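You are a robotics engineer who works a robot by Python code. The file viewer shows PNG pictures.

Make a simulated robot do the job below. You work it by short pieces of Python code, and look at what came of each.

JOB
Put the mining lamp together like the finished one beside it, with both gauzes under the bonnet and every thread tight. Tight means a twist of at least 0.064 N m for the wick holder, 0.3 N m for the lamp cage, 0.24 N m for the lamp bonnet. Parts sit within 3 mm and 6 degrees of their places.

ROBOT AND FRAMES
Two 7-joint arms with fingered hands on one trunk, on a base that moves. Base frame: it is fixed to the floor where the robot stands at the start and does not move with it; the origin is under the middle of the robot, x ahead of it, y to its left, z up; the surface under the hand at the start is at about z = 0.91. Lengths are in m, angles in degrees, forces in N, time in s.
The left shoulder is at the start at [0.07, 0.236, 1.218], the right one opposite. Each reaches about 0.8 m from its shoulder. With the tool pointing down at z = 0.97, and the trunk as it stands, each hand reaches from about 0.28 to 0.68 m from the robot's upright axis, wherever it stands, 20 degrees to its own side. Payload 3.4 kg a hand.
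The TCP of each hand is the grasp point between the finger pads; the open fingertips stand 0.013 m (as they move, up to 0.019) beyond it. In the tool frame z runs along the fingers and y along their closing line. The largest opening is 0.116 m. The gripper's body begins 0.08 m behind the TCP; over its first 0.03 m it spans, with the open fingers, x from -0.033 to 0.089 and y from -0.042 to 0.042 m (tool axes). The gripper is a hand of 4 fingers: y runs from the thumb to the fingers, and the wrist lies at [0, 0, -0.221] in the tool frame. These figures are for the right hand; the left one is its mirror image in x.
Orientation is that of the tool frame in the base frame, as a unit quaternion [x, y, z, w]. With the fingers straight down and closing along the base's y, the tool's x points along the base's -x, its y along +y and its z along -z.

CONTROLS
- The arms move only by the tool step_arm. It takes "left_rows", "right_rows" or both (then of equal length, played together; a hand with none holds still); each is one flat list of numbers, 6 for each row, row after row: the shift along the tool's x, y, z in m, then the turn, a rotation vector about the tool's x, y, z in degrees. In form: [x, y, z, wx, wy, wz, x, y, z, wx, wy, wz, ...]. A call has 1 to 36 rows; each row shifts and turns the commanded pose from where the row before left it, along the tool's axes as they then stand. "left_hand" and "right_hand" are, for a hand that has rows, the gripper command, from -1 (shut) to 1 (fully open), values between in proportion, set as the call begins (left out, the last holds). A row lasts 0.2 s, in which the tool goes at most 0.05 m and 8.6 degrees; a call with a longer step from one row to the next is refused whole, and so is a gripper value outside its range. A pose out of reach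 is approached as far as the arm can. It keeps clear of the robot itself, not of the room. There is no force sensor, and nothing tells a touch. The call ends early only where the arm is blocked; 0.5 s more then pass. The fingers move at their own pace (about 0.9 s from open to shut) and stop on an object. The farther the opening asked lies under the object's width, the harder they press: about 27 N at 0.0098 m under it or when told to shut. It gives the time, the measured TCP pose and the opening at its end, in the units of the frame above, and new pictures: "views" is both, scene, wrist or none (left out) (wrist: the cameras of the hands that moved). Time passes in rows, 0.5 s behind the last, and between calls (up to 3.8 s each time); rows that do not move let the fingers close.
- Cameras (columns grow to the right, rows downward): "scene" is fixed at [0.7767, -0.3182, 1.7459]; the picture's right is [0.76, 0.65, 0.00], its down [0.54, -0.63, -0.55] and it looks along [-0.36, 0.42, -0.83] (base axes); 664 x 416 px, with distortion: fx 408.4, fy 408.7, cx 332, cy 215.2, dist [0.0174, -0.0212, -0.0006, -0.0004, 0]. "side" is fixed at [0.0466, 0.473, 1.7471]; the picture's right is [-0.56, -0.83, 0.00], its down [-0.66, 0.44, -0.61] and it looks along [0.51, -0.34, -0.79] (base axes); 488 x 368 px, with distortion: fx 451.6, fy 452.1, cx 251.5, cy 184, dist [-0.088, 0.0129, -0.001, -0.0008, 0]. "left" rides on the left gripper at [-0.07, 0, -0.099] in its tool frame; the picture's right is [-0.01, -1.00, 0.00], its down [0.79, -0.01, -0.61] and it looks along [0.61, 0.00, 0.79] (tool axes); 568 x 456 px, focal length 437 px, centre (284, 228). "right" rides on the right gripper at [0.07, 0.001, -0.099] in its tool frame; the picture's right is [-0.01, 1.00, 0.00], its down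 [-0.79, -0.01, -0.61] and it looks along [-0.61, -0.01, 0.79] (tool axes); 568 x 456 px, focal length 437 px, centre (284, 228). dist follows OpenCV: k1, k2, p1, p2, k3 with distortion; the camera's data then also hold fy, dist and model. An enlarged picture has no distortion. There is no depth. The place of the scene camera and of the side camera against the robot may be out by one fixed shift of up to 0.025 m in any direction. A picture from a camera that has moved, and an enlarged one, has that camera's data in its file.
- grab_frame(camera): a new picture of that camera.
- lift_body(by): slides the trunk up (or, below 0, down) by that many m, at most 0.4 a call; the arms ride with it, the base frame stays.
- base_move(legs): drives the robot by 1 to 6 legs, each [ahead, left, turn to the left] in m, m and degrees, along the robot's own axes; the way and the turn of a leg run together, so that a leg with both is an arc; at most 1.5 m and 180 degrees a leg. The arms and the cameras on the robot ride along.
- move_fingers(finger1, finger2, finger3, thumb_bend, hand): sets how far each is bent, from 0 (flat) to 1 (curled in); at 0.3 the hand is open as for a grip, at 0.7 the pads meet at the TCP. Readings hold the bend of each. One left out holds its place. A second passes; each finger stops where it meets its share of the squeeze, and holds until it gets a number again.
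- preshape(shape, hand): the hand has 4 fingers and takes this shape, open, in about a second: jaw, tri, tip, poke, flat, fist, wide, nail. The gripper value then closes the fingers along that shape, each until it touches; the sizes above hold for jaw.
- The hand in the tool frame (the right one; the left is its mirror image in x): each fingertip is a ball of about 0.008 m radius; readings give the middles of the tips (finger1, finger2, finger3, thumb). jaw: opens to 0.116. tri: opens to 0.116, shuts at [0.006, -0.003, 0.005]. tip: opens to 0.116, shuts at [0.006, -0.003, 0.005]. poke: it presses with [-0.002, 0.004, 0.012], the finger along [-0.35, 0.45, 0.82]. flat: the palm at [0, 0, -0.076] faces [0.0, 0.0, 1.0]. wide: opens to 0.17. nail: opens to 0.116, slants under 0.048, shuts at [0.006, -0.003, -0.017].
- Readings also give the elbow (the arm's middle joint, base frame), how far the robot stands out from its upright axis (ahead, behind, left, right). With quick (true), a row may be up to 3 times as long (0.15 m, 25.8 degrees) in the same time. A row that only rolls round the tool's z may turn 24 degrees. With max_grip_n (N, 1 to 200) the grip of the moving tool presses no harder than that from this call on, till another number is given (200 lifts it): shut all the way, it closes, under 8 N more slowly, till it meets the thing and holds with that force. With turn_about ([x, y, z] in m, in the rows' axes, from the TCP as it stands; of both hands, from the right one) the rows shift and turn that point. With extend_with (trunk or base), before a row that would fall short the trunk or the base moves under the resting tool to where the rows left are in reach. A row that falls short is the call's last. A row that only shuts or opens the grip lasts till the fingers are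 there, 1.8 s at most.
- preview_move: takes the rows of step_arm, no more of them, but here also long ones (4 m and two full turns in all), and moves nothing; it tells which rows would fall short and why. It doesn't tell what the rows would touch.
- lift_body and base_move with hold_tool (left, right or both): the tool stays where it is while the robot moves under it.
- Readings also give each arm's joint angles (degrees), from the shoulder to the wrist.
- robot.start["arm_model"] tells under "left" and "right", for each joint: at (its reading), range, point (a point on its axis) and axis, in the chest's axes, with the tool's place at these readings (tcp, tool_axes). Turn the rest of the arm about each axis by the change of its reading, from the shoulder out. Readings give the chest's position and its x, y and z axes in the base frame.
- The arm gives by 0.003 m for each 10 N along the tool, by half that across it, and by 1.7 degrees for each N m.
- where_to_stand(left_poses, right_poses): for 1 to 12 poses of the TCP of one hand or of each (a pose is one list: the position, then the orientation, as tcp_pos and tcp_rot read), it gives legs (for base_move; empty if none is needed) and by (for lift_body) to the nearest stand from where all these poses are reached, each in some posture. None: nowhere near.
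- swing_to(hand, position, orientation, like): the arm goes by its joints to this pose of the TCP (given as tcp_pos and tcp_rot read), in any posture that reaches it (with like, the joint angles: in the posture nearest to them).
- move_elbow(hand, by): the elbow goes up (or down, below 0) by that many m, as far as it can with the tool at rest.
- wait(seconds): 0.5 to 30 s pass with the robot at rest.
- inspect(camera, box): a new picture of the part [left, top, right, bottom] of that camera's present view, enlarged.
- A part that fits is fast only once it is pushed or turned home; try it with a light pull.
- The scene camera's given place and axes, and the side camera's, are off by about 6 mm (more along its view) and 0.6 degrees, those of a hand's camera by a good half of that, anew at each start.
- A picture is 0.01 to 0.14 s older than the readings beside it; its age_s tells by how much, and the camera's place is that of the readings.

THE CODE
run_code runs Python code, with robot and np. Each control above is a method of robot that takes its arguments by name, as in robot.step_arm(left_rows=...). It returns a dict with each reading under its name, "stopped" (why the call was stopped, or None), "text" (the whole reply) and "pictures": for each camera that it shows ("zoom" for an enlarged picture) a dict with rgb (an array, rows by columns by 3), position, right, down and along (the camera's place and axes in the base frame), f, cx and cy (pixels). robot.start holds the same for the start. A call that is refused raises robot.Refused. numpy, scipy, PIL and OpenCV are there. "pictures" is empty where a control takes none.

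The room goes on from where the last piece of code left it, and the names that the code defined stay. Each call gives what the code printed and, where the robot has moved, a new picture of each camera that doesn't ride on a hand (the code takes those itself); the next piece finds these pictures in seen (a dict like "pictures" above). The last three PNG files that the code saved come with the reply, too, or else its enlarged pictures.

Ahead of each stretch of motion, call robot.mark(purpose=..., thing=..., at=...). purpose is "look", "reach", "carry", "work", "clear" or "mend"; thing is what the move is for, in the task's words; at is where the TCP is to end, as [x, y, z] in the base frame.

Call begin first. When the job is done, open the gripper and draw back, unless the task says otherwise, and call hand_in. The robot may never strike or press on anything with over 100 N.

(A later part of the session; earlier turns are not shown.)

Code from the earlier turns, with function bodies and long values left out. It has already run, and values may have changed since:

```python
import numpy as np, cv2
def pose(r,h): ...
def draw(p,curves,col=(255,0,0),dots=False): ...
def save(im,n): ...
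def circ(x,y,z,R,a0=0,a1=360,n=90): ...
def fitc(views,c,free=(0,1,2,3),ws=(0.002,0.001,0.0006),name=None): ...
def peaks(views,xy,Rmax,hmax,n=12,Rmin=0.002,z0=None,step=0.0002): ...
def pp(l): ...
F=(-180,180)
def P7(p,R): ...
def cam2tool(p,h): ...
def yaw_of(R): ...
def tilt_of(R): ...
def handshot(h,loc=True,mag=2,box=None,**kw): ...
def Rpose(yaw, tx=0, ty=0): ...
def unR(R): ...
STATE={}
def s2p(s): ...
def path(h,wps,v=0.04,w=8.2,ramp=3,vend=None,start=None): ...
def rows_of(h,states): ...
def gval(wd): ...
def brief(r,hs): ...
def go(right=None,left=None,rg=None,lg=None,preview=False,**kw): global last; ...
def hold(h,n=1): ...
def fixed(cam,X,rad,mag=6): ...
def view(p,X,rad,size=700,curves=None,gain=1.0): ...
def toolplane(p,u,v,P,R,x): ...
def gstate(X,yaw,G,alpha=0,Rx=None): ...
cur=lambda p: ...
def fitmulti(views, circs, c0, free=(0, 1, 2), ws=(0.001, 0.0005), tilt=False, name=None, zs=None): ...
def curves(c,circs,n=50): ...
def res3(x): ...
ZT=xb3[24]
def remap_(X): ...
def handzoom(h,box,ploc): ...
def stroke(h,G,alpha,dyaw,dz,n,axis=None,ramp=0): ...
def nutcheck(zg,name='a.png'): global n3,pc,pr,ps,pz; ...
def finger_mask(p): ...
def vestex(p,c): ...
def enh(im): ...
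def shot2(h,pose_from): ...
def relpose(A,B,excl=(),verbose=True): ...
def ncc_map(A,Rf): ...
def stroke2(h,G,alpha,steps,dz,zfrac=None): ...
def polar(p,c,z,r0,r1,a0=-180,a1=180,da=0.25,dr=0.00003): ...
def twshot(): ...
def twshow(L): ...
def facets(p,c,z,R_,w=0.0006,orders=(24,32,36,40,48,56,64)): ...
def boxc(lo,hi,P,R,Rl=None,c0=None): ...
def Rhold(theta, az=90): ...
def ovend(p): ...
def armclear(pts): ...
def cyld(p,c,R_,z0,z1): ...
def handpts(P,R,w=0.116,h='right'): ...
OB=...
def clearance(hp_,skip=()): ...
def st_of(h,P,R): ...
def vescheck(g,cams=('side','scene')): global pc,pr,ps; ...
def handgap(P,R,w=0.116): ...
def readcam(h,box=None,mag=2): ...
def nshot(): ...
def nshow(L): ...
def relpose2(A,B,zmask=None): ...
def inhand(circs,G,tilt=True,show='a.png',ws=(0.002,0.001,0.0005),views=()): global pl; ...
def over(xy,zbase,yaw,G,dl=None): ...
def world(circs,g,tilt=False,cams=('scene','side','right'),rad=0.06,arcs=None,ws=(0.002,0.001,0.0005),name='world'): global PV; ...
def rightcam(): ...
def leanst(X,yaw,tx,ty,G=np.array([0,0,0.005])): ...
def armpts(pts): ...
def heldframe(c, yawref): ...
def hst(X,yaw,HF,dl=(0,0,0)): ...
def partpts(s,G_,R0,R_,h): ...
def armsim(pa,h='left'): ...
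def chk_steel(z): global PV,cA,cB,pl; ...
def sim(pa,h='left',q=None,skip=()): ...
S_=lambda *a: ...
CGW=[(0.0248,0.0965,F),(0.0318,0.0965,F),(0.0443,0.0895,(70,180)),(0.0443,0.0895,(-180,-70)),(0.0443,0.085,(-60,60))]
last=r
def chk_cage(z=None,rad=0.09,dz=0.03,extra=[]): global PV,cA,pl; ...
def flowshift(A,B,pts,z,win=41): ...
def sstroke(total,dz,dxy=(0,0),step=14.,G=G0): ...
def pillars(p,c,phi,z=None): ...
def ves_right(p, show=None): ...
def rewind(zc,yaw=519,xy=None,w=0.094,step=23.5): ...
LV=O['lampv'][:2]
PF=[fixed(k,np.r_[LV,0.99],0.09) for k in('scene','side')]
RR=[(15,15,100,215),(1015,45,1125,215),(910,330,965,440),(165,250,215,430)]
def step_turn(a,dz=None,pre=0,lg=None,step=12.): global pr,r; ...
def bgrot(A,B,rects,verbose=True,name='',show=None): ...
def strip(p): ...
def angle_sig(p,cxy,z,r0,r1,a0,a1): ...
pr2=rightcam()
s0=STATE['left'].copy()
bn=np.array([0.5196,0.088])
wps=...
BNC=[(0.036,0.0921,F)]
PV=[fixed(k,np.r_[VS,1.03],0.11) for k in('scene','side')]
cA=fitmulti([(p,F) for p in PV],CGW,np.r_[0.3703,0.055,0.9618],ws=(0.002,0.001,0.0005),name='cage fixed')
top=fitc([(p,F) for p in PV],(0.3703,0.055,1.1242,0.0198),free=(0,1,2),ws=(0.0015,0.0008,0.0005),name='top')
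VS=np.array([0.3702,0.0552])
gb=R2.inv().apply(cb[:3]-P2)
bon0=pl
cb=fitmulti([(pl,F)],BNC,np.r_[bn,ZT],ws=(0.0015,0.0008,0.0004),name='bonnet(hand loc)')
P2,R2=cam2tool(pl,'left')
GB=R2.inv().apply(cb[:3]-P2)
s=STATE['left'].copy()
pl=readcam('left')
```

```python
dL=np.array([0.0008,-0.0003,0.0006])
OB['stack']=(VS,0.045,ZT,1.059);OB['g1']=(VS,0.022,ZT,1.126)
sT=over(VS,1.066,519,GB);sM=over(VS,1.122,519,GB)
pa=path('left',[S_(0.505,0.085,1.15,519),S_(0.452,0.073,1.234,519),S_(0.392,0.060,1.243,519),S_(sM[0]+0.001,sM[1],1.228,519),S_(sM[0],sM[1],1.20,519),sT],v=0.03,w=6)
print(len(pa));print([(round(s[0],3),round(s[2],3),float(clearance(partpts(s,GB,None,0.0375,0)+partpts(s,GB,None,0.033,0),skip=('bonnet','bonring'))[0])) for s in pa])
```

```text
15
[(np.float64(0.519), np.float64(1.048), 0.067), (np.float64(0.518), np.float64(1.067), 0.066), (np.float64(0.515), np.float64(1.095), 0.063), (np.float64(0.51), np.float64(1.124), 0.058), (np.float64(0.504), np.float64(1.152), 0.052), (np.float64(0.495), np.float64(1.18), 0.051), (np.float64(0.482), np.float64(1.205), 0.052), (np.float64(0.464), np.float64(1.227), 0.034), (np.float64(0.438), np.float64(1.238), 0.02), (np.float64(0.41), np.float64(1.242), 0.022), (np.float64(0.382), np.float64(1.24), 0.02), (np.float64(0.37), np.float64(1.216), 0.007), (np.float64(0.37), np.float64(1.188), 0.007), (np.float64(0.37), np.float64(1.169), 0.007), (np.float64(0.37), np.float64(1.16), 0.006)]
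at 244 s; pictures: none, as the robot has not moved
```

```python
p1=path('left',[S_(0.505,0.085,1.15,519),S_(0.452,0.073,1.234,519),S_(0.392,0.060,1.245,519),S_(sM[0]+0.003,sM[1]+0.0005,1.240,519),S_(sM[0],sM[1],1.225,519),S_(sM[0],sM[1],1.20,519),sT],v=0.022,w=6)
print(len(p1),[(round(float(s[0]),3),round(float(s[2]),3)) for s in p1[-9:]])
r=go(left=p1)
BNW=[(0.036,0.0921,F),(0.0374,0.0004,(-75,75))]
def chk_bon(z=None,rad=0.085,dz=0.035,tilt=True):
    global PV,cA
    P,R=pose(last,'left');g=P+R.apply(GB);print('base by reading',g)
    if z: g=np.r_[VS,z]
    PV=[fixed(k,g+[0,0,dz],rad+0.01) for k in('scene','side')]
    ct=fitc([(p,F) for p in PV],(g[0],g[1],g[2]+0.0921,0.036),free=(0,1,2),ws=(0.002,0.001,0.0005),name='cap')
    cb_=fitc([(PV[0],(-80,80))],(ct[0],ct[1],ct[2]-0.0917,0.0374),free=(0,1),ws=(0.002,0.001,0.0005),name='bottom')
    cA=(ct,cb_)
    ims=[view(p,g+[0,0,dz],rad,800,[circ(*ct,n=50),circ(*cb_,n=50)]+curves(np.r_[VS,0.9615],CGW[1:3]),gain=1.3)[1] for p in PV]
    save(np.hstack(ims),'a.png')
chk_bon()
pl=readcam('left');save(pl['rgb'],'b.png')
```

```text
20 [(0.436, 1.239), (0.416, 1.243), (0.395, 1.245), (0.375, 1.242), (0.37, 1.222), (0.37, 1.201), (0.37, 1.18), (0.37, 1.166), (0.37, 1.16)]
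t 249.0 stopped: None chest z 1.3479
  left pos [0.3681 0.0545 1.1608] err mm [-1.5 -0.5  1.3] yaw err -0.32 tilt err -0.11 0.02 w 0.0559 
    q [112.4, 30.8, -103.4, 123.8, 105.3, -78.4, 157.9] elbow [0.3334, 0.3531, 1.438] 
    tips [[-0.0186, 0.0384, 0.0053], [0.0189, 0.0372, 0.0048], [0.0191, -0.0351, 0.0054], [-0.0194, -0.0349, 0.0041]] [0.49, 0.5, 0.51, 0.5]
base by reading [0.3677 0.0551 1.0667]
cap [0.3691 0.0548 1.1594 0.036 ] h=0.2495 med 0.00017 [42, 45]
bottom [0.3696 0.0543 1.0677 0.0374] h=0.1578 med 0.00010 [63]
at 249 s; pictures: scene, side, a.png, b.png
```

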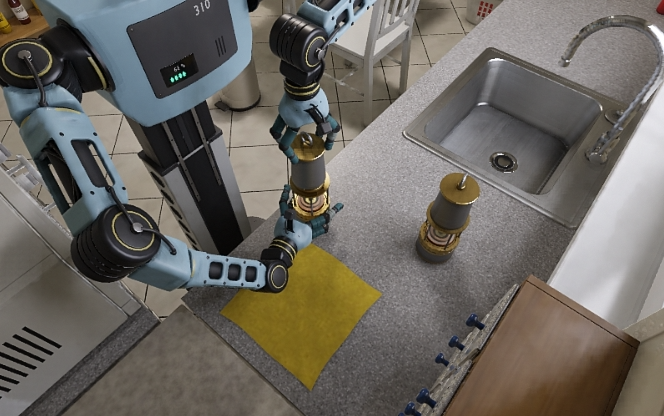

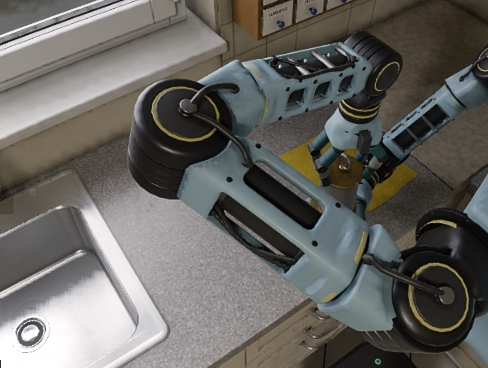

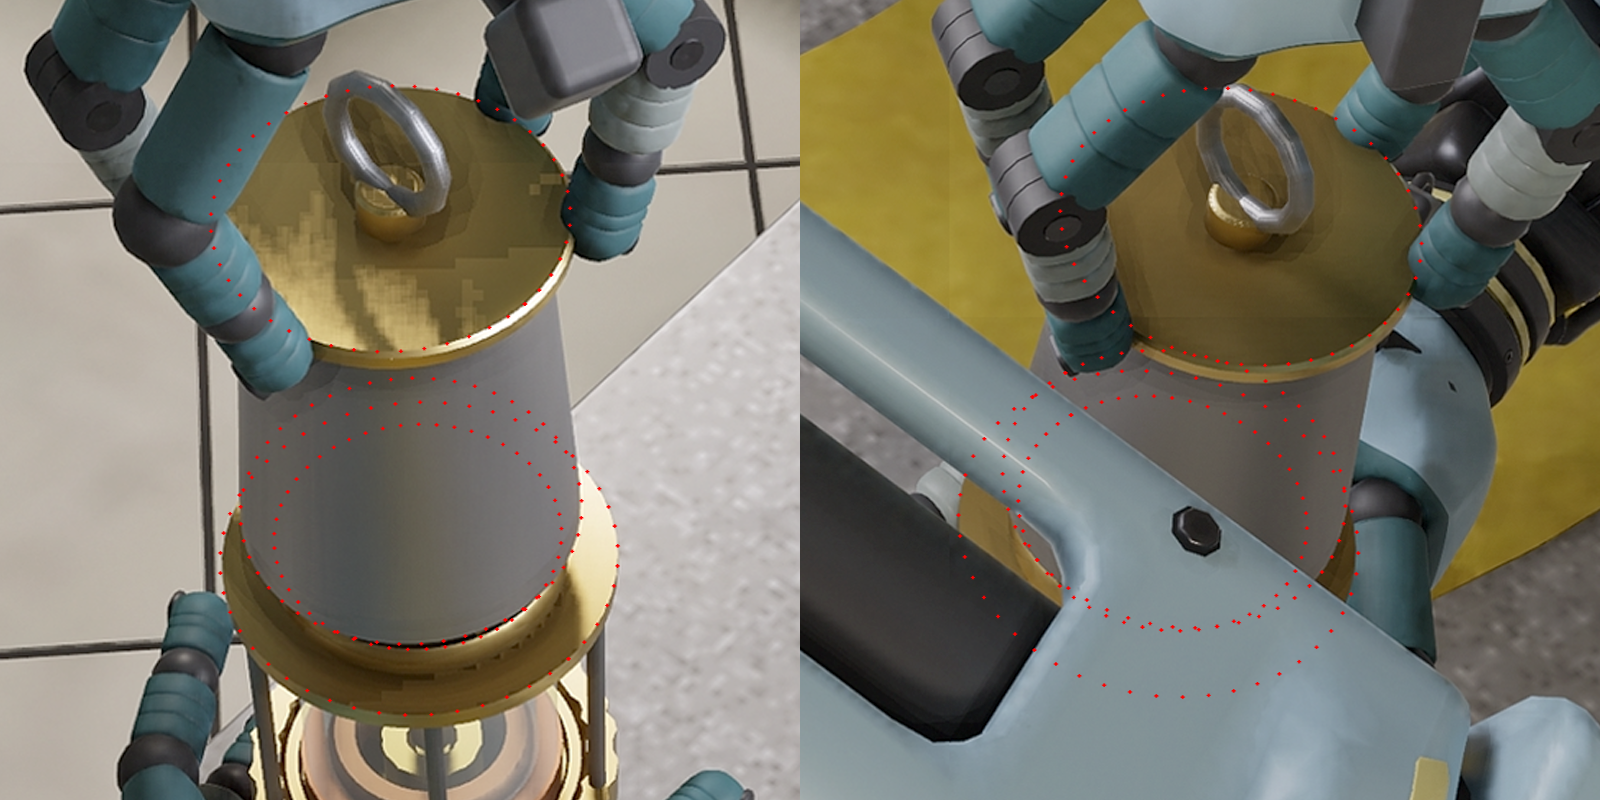

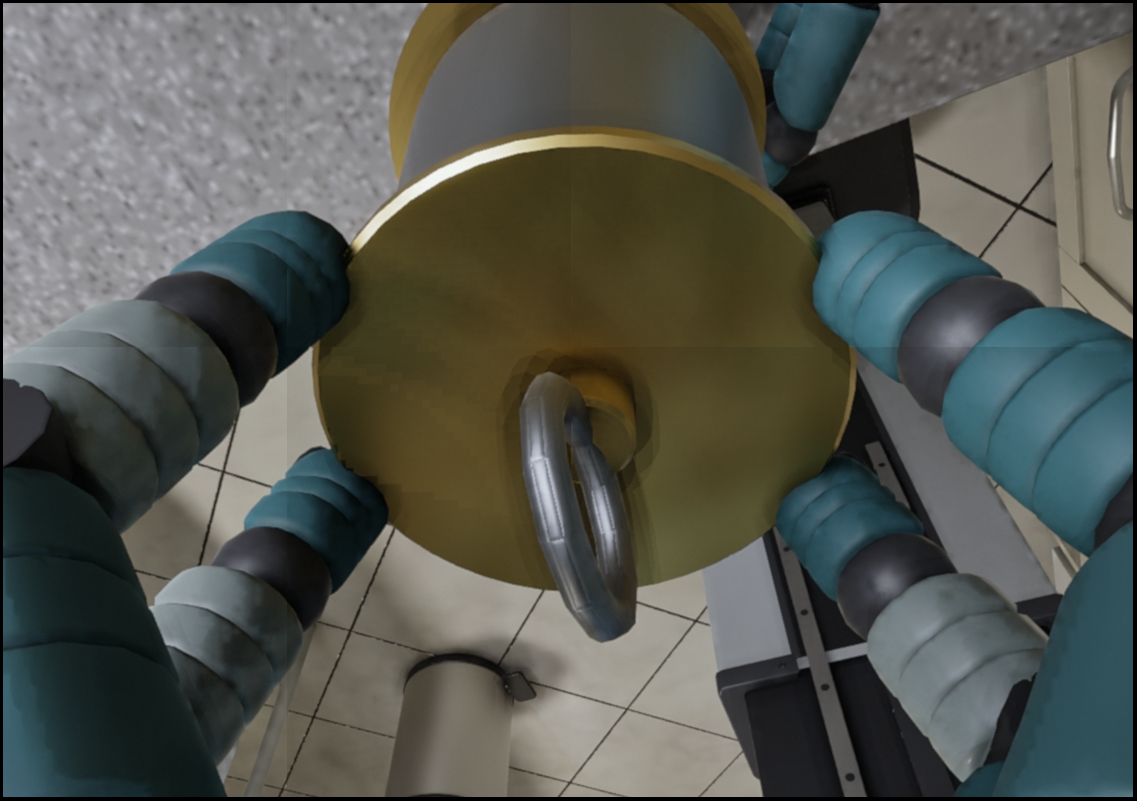

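```python
s=STATE['left'].copy();s[:3]+=[0.0008,0.0006,-0.0128]
m=STATE['left'].copy();m[:3]+=[0.0008,0.0006,-0.005]
r=go(left=path('left',[m,s],v=0.004))
chk_bon()
pr=rightcam();bgrot(pr2,pr,RR,name='right');ves_right(pr)
```

```text
t 250.9 stopped: None chest z 1.348
  left pos [0.371  0.0546 1.1485] err mm [ 0.6 -1.   1.8] yaw err -0.20 tilt err -0.09 0.13 w 0.0559 
    q [111.2, 30.5, -104.6, 123.8, 103.4, -77.4, 158.2] elbow [0.3374, 0.3517, 1.4341] 
    tips [[-0.0186, 0.0384, 0.0053], [0.0189, 0.0372, 0.0048], [0.0191, -0.0351, 0.0054], [-0.0194, -0.0349, 0.0041]] [0.5, 0.5, 0.51, 0.5]
base by reading [0.3706 0.0553 1.0544]
cap [0.3704 0.0551 1.1477 0.036 ] h=0.2378 med 0.00013 [47, 44]
bottom [0.3706 0.0551 1.056  0.0374] h=0.1461 med 0.00008 [70]
right n 134 turn x,y,z deg [ 0.008 -0.008  0.164] shift mm [ 0.16 -0.24  0.18] res 0.10
ves [0.3706 0.0549 0.97  ] tilt [0. 0.] med 0.00008 inl 0.96 67
at 251 s; pictures: scene, side, a.png
```

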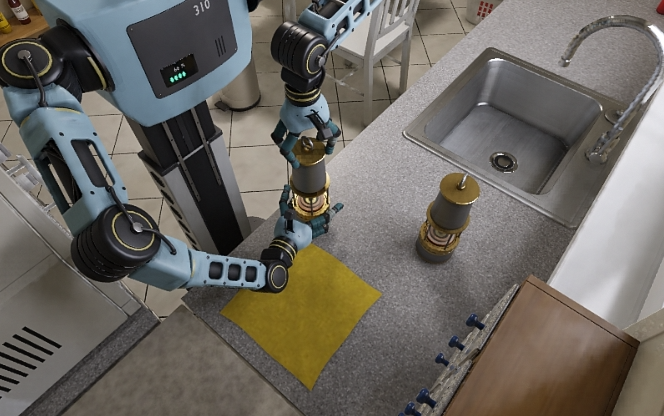

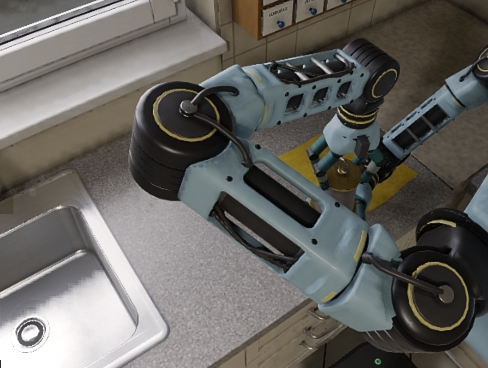

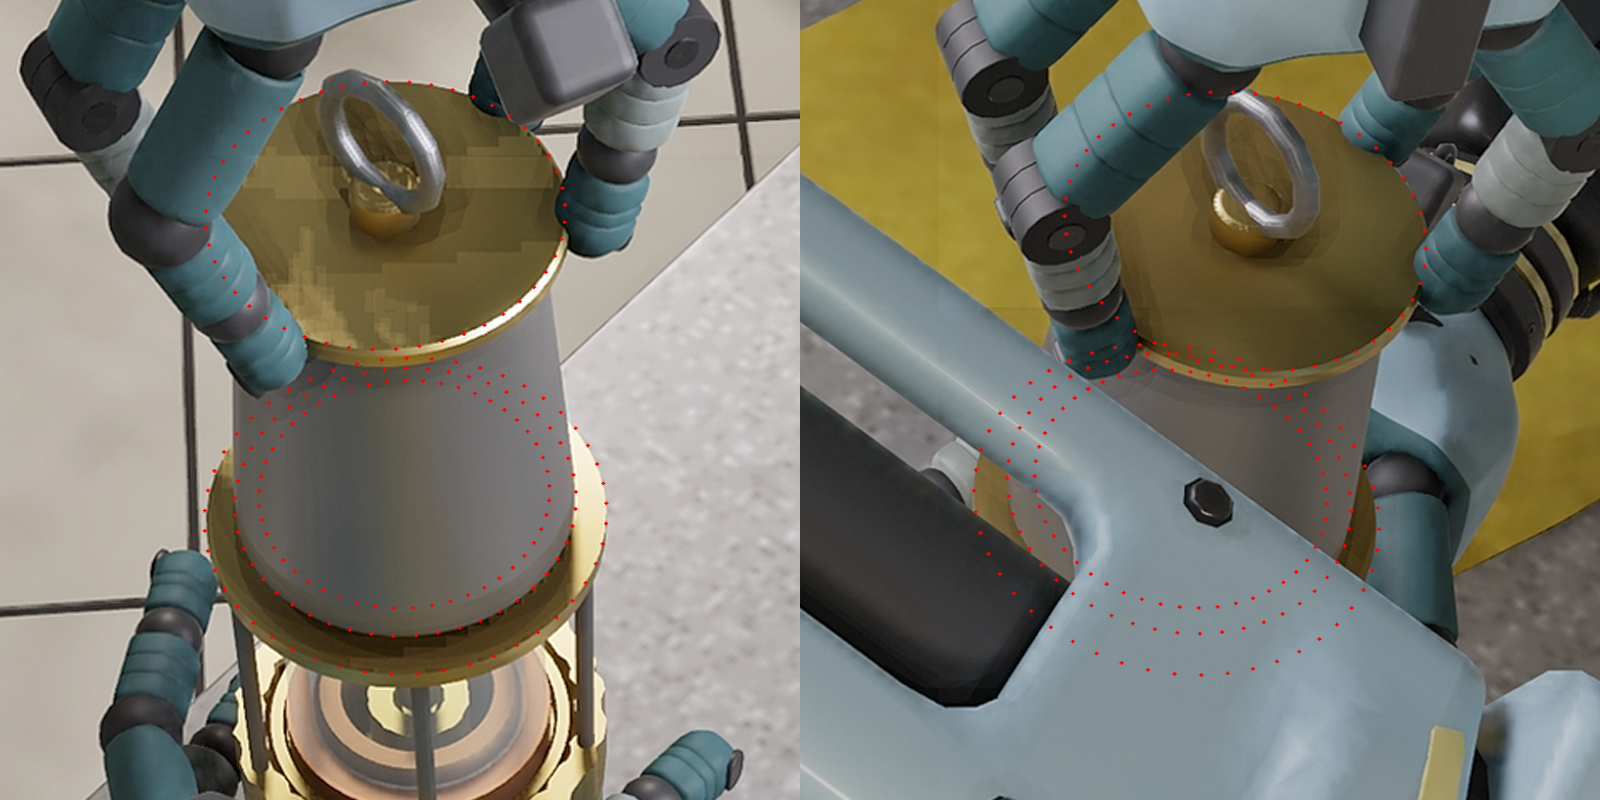

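```python
robot.mark(purpose='work',thing='lamp bonnet',at=[float(VS[0]),float(VS[1]),1.145])
G0=np.array([0,0,0.094])
prU=pr
r=go(left=sstroke(321,-0.0018,G=G0),quick=True)
chk_bon()
pr=rightcam();bgrot(prU,pr,RR,name='right');ves_right(pr);print(r['right_fingertips'][1:3])
save(np.hstack([cv2.resize(prU['rgb'],None,fx=0.8,fy=0.8),cv2.resize(pr['rgb'],None,fx=0.8,fy=0.8)]),'b.png')
```

```text
t 256.5 stopped: None chest z 1.3495
  left pos [0.3709 0.0533 1.1477] err mm [ 0.5 -2.3  2.8] yaw err 0.06 tilt err -0.13 0.10 w 0.0561 
    q [96.4, 32.2, -91.7, 123.5, 95.5, -88.6, -160.8] elbow [0.3476, 0.3592, 1.3739] 
    tips [[-0.0186, 0.0384, 0.0053], [0.0193, 0.0375, 0.0036], [0.0191, -0.0351, 0.0054], [-0.0193, -0.0345, 0.0039]] [0.5, 0.5, 0.51, 0.5]
base by reading [0.3702 0.0537 1.0536]
cap [0.3705 0.0546 1.1464 0.036 ] h=0.2366 med 0.00025 [59, 49]
bottom [0.3706 0.0541 1.0547 0.0374] h=0.1449 med 0.00007 [68]
right n 118 turn x,y,z deg [-0.026 -0.013  0.034] shift mm [-0.12 -0.29  0.04] res 0.07
ves [0.3707 0.0546 0.97  ] tilt [0. 0.] med 0.00007 inl 0.98 65
[[-0.019, 0.047, 0.0074], [-0.0189, -0.0485, 0.0066]]
at 257 s; pictures: scene, side, a.png, b.png
```

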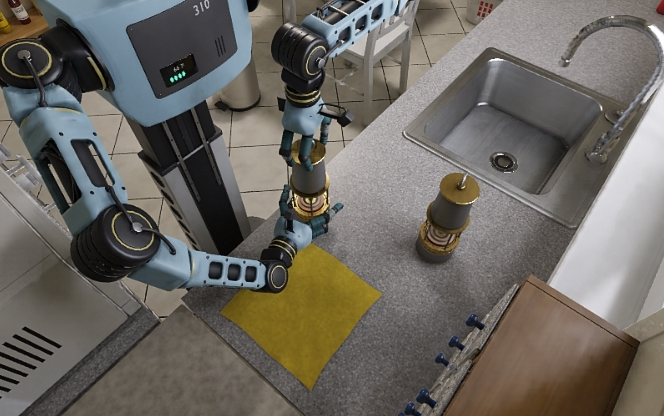

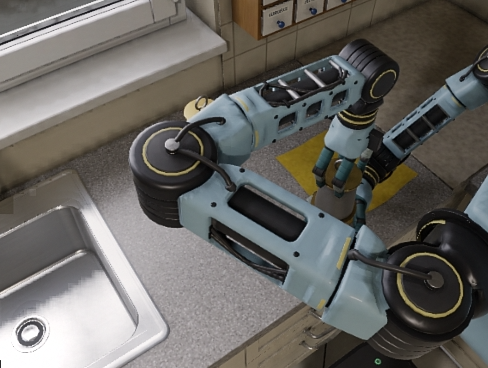

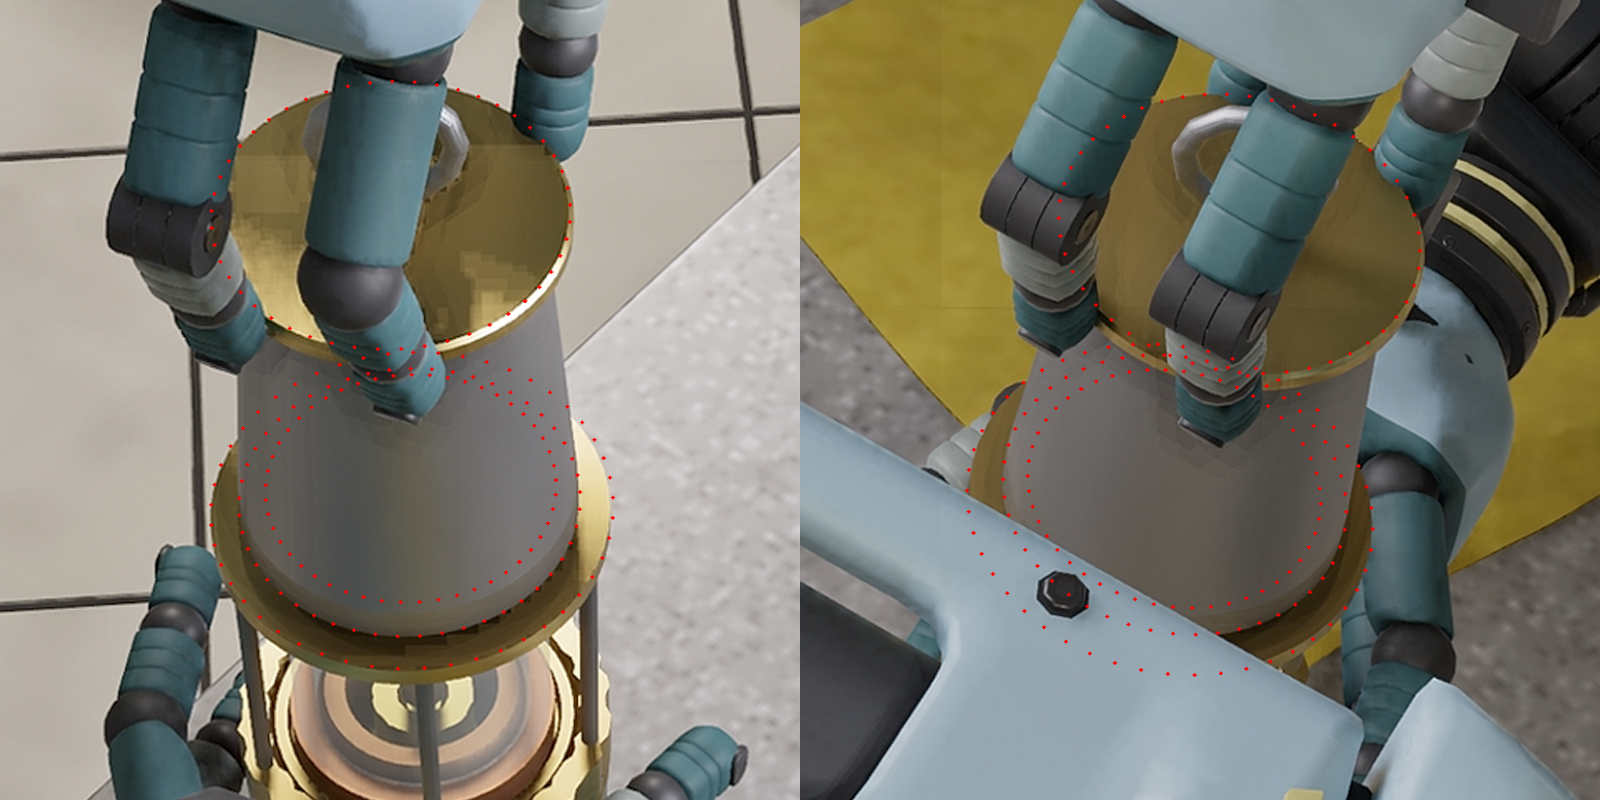

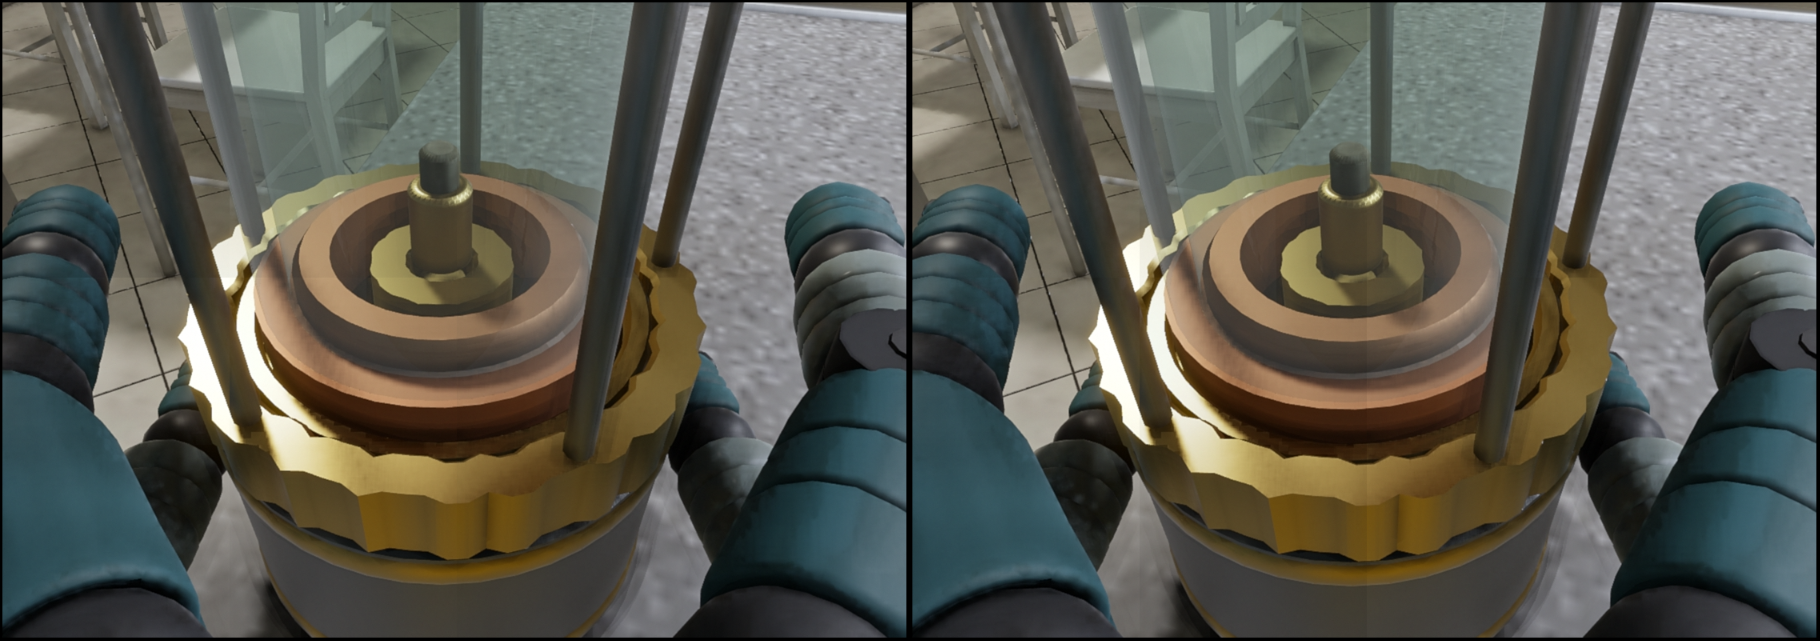

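```python
r=rewind(1.1465,yaw=520,w=0.078,xy=STATE['left'][:2]+[0,0.0002])
r=go(left=hold('left',3)+sstroke(324,-0.0018,G=G0),lg=-1,quick=True)
chk_bon()
pr=rightcam();bgrot(prU,pr,RR,name='right');ves_right(pr);print(r['right_fingertips'][1:3])
```

```text
t 261.6 stopped: None chest z 1.3476
  left pos [0.3708 0.0547 1.1467] err mm [ 0.4 -1.1  0.2] yaw err -0.04 tilt err -0.19 0.27 w 0.079 
    q [111.9, 30.4, -105.6, 123.8, 103.8, -76.5, 159.1] elbow [0.3375, 0.3494, 1.4319] 
    tips [[-0.0197, 0.048, 0.0054], [0.0186, 0.0476, 0.0048], [0.019, -0.0468, 0.0048], [-0.0194, -0.0471, 0.0052]] [0.43, 0.43, 0.43, 0.42]
t 268.4 stopped: None chest z 1.3492
  left pos [0.3714 0.0545 1.1416] err mm [ 1.  -1.3 -3.1] yaw err -0.49 tilt err -0.23 -0.03 w 0.0552 
    q [96.9, 32.5, -93.1, 124.0, 95.3, -87.1, -163.2] elbow [0.3433, 0.3581, 1.3748] 
    tips [[-0.0191, 0.0358, 0.004], [0.0186, 0.0361, 0.0037], [0.0192, -0.0353, 0.0036], [-0.0191, -0.0365, 0.0041]] [0.51, 0.51, 0.51, 0.5]
base by reading [0.3705 0.0547 1.0475]
cap [0.3699 0.0554 1.1412 0.036 ] h=0.2314 med 0.00034 [39, 37]
bottom [0.369  0.0568 1.0495 0.0374] h=0.1397 med 0.00006 [66]
right n 120 turn x,y,z deg [-0.001  0.022  0.043] shift mm [ 0.37 -0.04 -0.12] res 0.06
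ves [0.3707 0.0548 0.97  ] tilt [0. 0.] med 0.00008 inl 0.92 66
[[-0.019, 0.047, 0.0074], [-0.0189, -0.0485, 0.0066]]
at 268 s; pictures: scene, side, a.png
```

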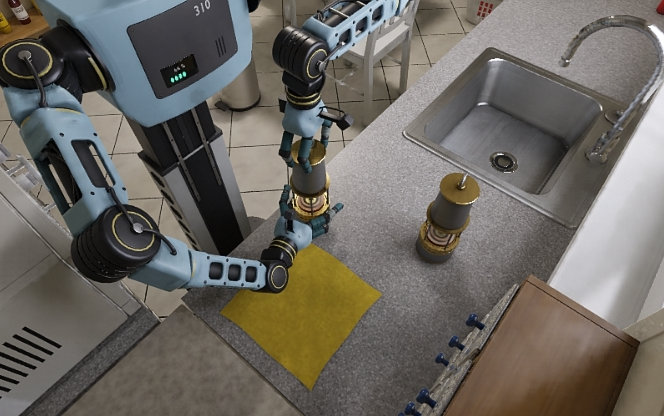

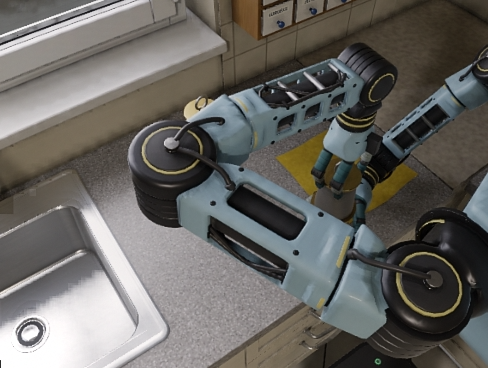

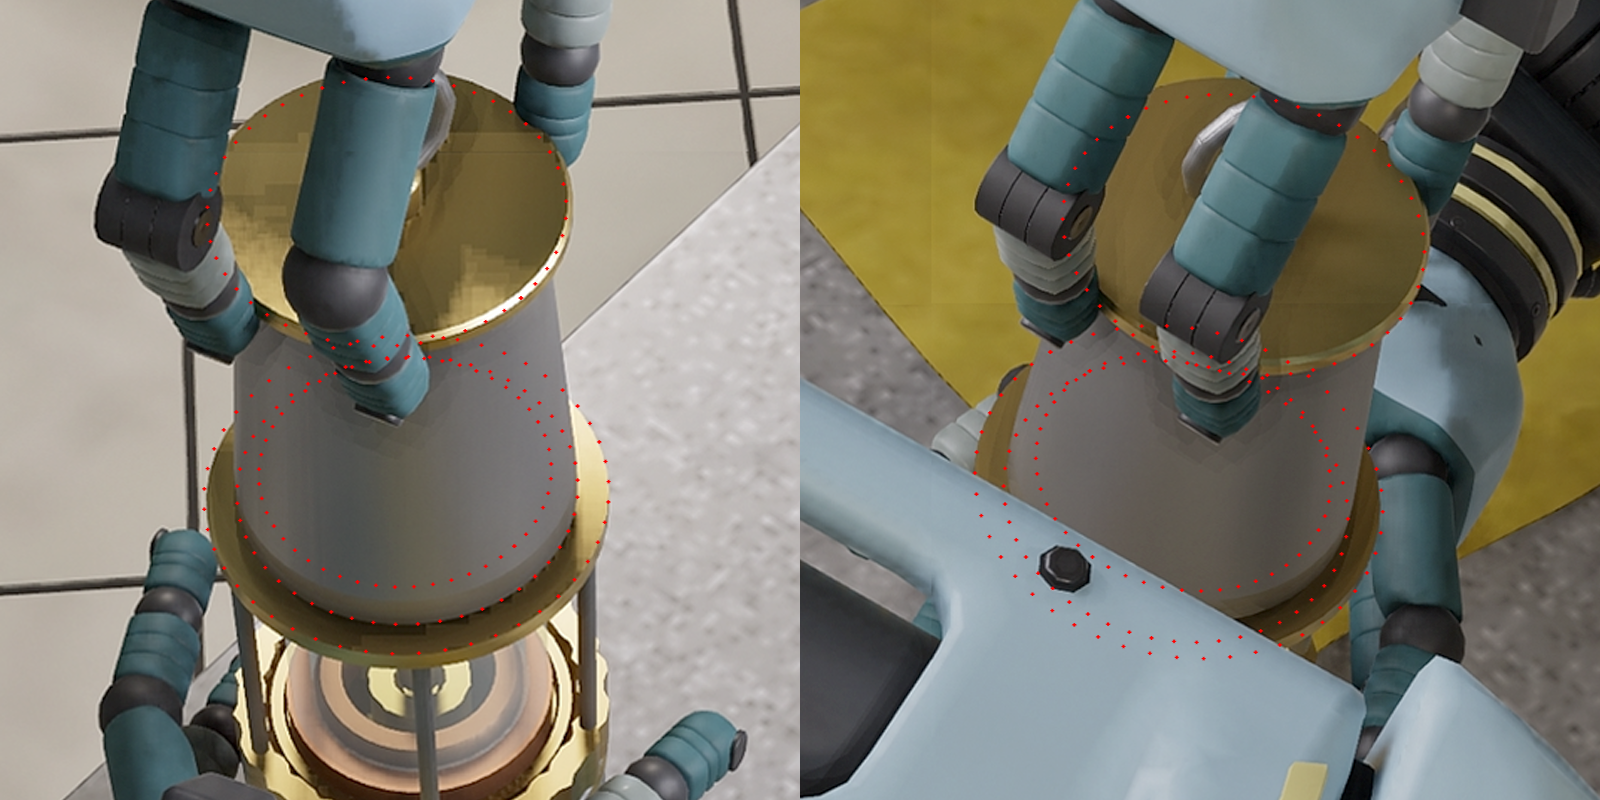

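```python
chk_bon(z=1.053)
cf=fitc([(p,F) for p in PF[:1]],(0.6478,0.1766,1.1431,0.036),free=(0,1,2),ws=(0.001,0.0005),name='finished cap(scene only)') if False else None
PF=[fixed('scene',np.r_[LV,1.10],0.08)]
ctf=fitc([(PF[0],F)],(0.6478,0.1766,1.1431,0.036),free=(0,1),ws=(0.001,0.0005),name='finished cap')
def gap_bon(p,xy,z):
    pl_=fitc([(p,(-100,100))],(xy[0],xy[1],1.0466,0.0443),free=(0,1),ws=(0.001,0.0005))
    b=fitc([(p,(-60,60))],(pl_[0],pl_[1],z,0.0374),free=(2,),ws=(0.0012,0.0006,0.0004))
    print('plate',pl_[:2],'bonnet bottom z %.4f'%b[2]);return pl_,b
a1=gap_bon(PF[0],[0.6477,0.1763],1.0515);a2=gap_bon(PV[0],VS,1.0535)
save(np.hstack([view(PF[0],np.r_[LV,1.04],0.05,800,[circ(*a1[0],n=50),circ(*a1[1],n=50)],gain=1.3)[1],view(PV[0],np.r_[VS,1.04],0.05,800,[circ(*a2[0],n=50),circ(*a2[1],n=50)],gain=1.3)[1]]),'b.png')
```

```text
base by reading [0.3705 0.0547 1.0475]
cap [0.3709 0.0547 1.1451 0.036 ] h=0.2353 med 0.00011 [55, 44]
bottom [0.3711 0.0546 1.0534 0.0374] h=0.1436 med 0.00008 [66]
finished cap [0.6476 0.1763 1.1431 0.036 ] h=0.2333 med 0.00006 [65]
plate [0.6477 0.1763] bonnet bottom z 1.0513
plate [0.371  0.0547] bonnet bottom z 1.0532
at 268 s; pictures: a.png, b.png
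```

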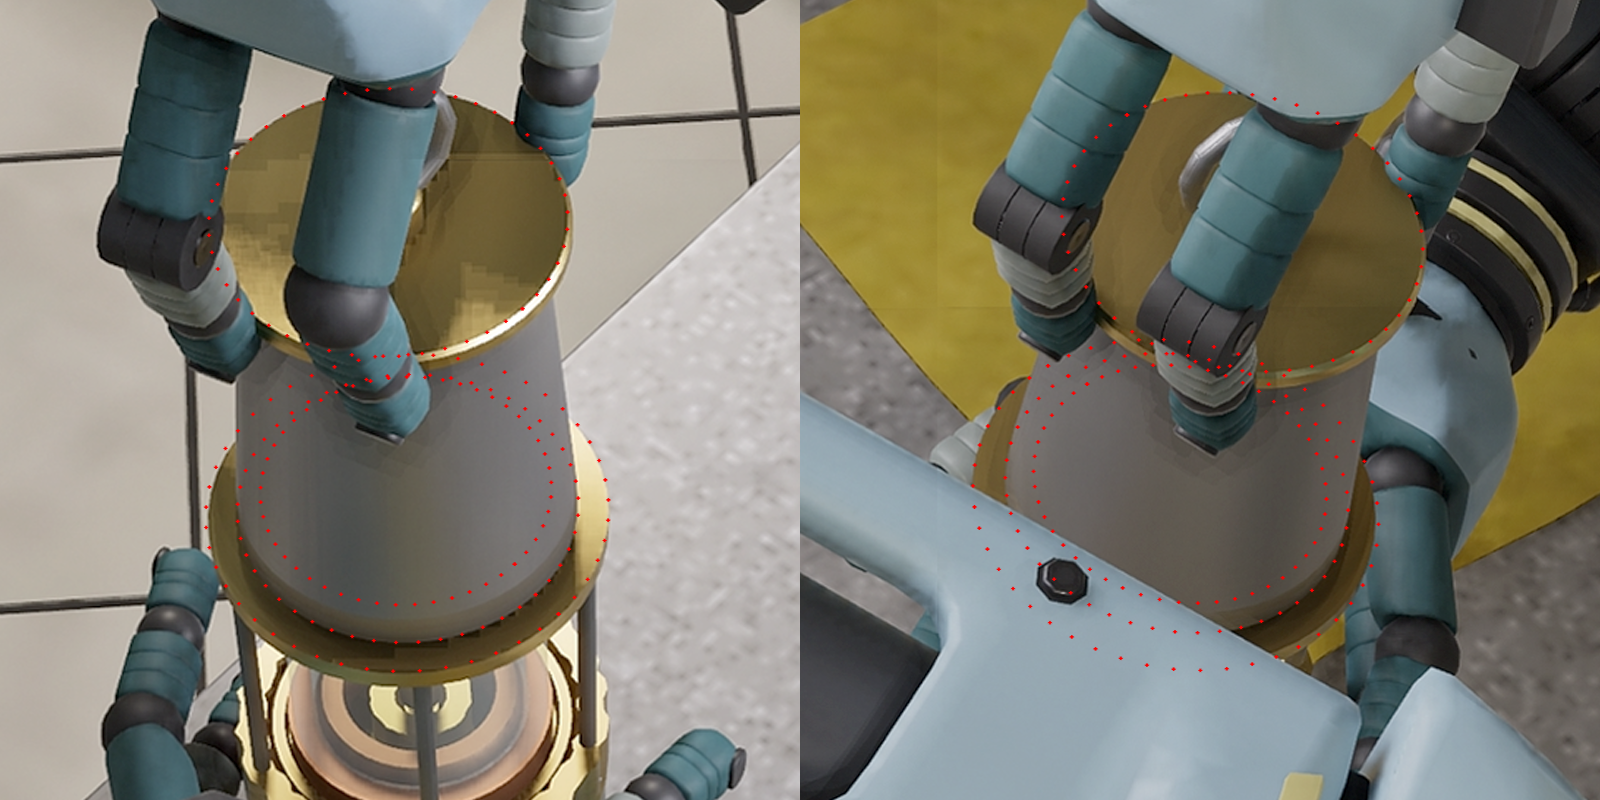

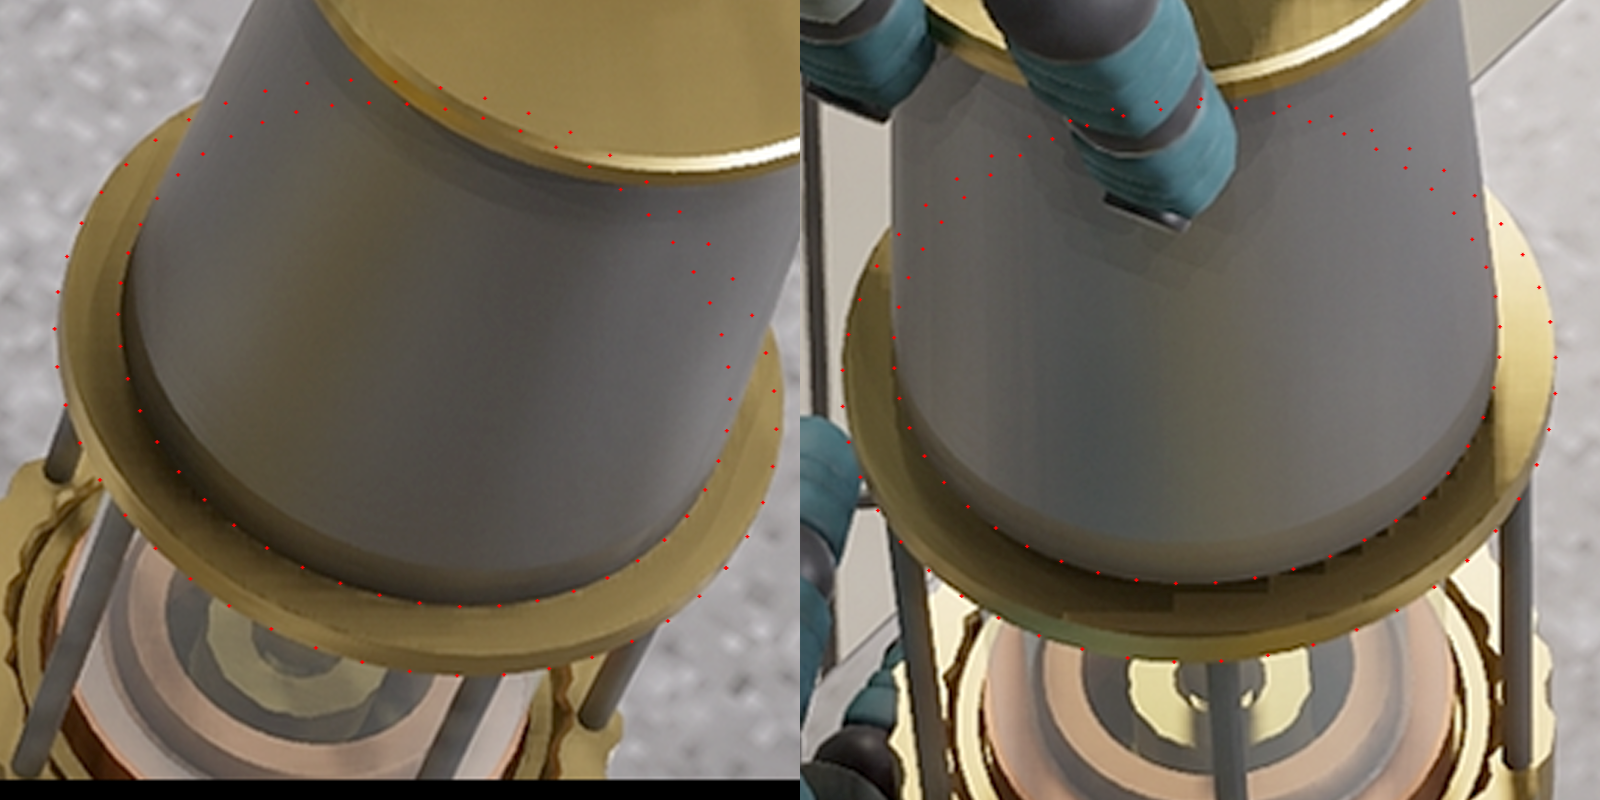

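```python
VS=np.array([0.3708,0.0548])
r=rewind(1.1465,yaw=520,w=0.078)
r=go(left=hold('left',3)+sstroke(324,-0.0016,G=G0),lg=-1,quick=True)
chk_bon(z=1.052)
a2=gap_bon(PV[0],VS,1.052)
pr=rightcam();bgrot(prU,pr,RR,name='right');ves_right(pr);print(r['right_fingertips'][1:3])
```

```text
t 273.4 stopped: None chest z 1.3461
  left pos [0.3708 0.0545 1.1469] err mm [ 0.4 -1.3  0.4] yaw err -0.15 tilt err -0.25 -0.07 w 0.0776 
    q [111.7, 30.4, -105.5, 123.7, 103.7, -76.5, 158.8] elbow [0.3356, 0.3519, 1.4331] 
    tips [[-0.0191, 0.0474, 0.0045], [0.0192, 0.0474, 0.0053], [0.0194, -0.0478, 0.0059], [-0.0189, -0.0472, 0.0034]] [0.43, 0.43, 0.43, 0.44]
t 280.3 stopped: None chest z 1.3496
  left pos [0.3717 0.0547 1.1413] err mm [ 1.3 -1.1 -3.6] yaw err -0.37 tilt err -0.14 0.21 w 0.0564 
    q [96.2, 32.2, -92.9, 123.8, 94.6, -87.6, -163.1] elbow [0.3468, 0.3577, 1.3739] 
    tips [[-0.0192, 0.0365, 0.0046], [0.0188, 0.0371, 0.0048], [0.0187, -0.0359, 0.0053], [-0.02, -0.0365, 0.004]] [0.5, 0.5, 0.51, 0.49]
base by reading [0.371  0.0553 1.0472]
cap [0.3708 0.0547 1.1438 0.036 ] h=0.2340 med 0.00016 [57, 43]
bottom [0.3709 0.0547 1.0521 0.0374] h=0.1423 med 0.00007 [60]
plate [0.3708 0.0548] bonnet bottom z 1.0519
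right n 120 turn x,y,z deg [0.011 0.024 0.045] shift mm [ 0.34 -0.07 -0.13] res 0.04
ves [0.3707 0.0548 0.97  ] tilt [0. 0.] med 0.00008 inl 0.94 66
[[-0.019, 0.047, 0.0074], [-0.0189, -0.0485, 0.0066]]
at 280 s; pictures: scene, side, a.png
```

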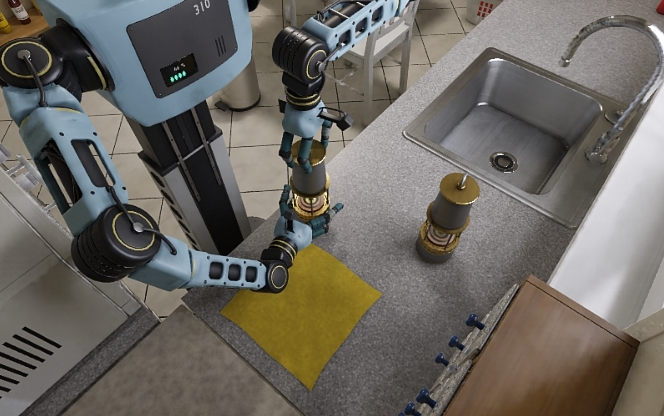

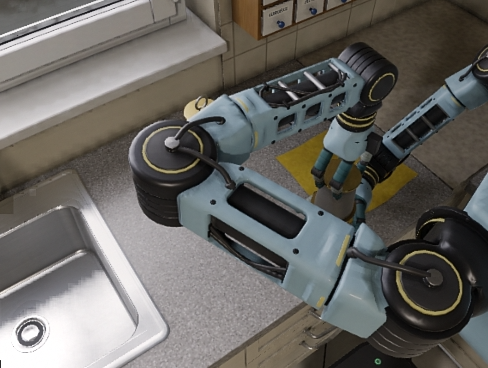

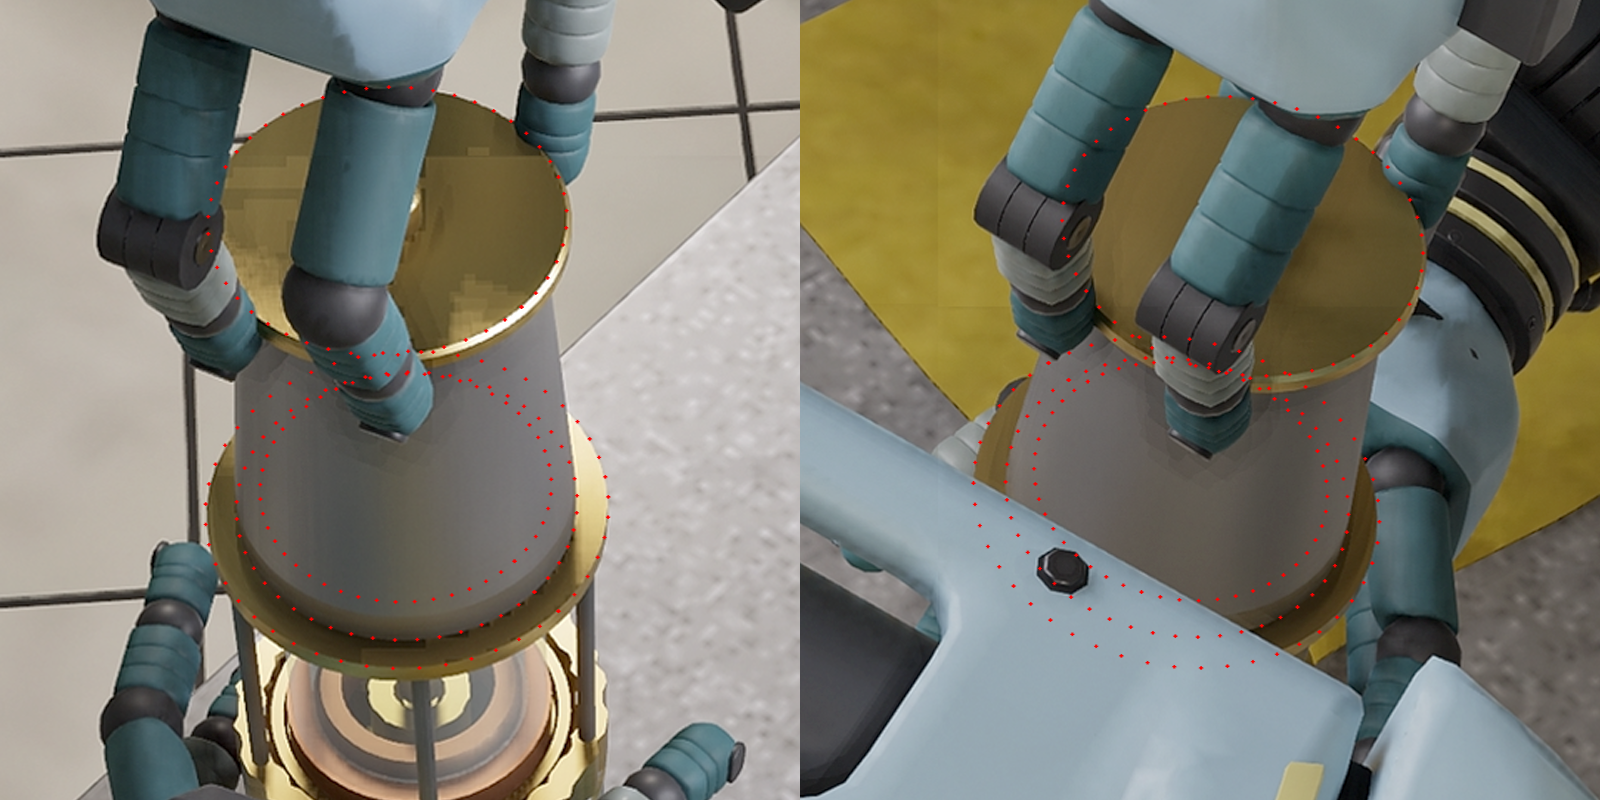

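```python
r=rewind(1.1402,yaw=470,w=0.078)
prU=rightcam()
def step_turn(a,dz=None,pre=0,lg=None,step=12.):
    global pr,r
    r=go(left=hold('left',pre)+sstroke(a,-a/360*0.0015 if dz is None else dz,step=step,G=G0),lg=lg,quick=True)
    pr=rightcam();rv=bgrot(prU,pr,RR,name='right');ye=(unR(pose(r,'left')[1])[0]-STATE['left'][3]+180)%360-180
    print('right tips',r['right_fingertips'][1:3],'torque at right %.2f'%(-rv[2]/1.7),'left lag %.2f'%ye)
    return -rv[2]/1.7,ye
tq,ye=step_turn(75,dz=-0.0005,pre=3,lg=-1)
for i in range(6):
    if tq>0.05 or ye>0.35 or r['left_joint angles'][6]<-130: break
    tq,ye=step_turn(24)
save(np.hstack([cv2.resize(prU['rgb'],None,fx=0.8,fy=0.8),cv2.resize(pr['rgb'],None,fx=0.8,fy=0.8)]),'b.png')
```

```text
t 283.9 stopped: None chest z 1.3482
  left pos [0.3707 0.0546 1.1379] err mm [ 0.3 -1.2 -2.3] yaw err -0.46 tilt err 0.00 0.00 w 0.0773 
    q [105.7, 31.3, -101.6, 124.0, 99.3, -79.9, 110.2] elbow [0.3407, 0.3551, 1.4108] 
    tips [[-0.0187, 0.0472, 0.0047], [0.0196, 0.0468, 0.0053], [0.0187, -0.0476, 0.0059], [-0.0191, -0.0476, 0.0047]] [0.43, 0.43, 0.43, 0.44]
t 287.3 stopped: None chest z 1.3489
  left pos [0.3708 0.0551 1.1356] err mm [ 0.4 -0.7 -4.1] yaw err -0.31 tilt err 0.07 -0.22 w 0.0524 
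    q [102.2, 31.9, -99.1, 124.5, 96.8, -82.0, 36.0] elbow [0.343, 0.3563, 1.3997] 
    tips [[-0.0188, 0.0352, 0.0039], [0.0191, 0.0353, 0.0044], [0.0186, -0.033, 0.0037], [-0.0202, -0.0335, 0.0022]] [0.52, 0.52, 0.53, 0.51]
right n 113 turn x,y,z deg [-0.017 -0.001 -0.023] shift mm [0.09 0.11 0.04] res 0.07
right tips [[-0.019, 0.047, 0.0074], [-0.0189, -0.0485, 0.0066]] torque at right 0.01 left lag -0.31
t 288.6 stopped: None chest z 1.3476
  left pos [0.3718 0.0537 1.1362] err mm [ 1.4 -2.1 -3.4] yaw err 0.02 tilt err -0.08 -0.35 w 0.0524 
    q [101.9, 32.2, -98.7, 124.3, 96.8, -82.2, 11.9] elbow [0.3432, 0.3578, 1.3943] 
    tips [[-0.0188, 0.0352, 0.0039], [0.0191, 0.0353, 0.0044], [0.0186, -0.033, 0.0037], [-0.0192, -0.0326, 0.0042]] [0.52, 0.52, 0.53, 0.51]
right n 111 turn x,y,z deg [-0.028  0.033 -0.341] shift mm [-0.22 -0.4  -0.1 ] res 0.10
right tips [[-0.019, 0.047, 0.0074], [-0.0189, -0.0485, 0.0066]] torque at right 0.20 left lag 0.02
at 289 s; pictures: scene, side, b.png
```

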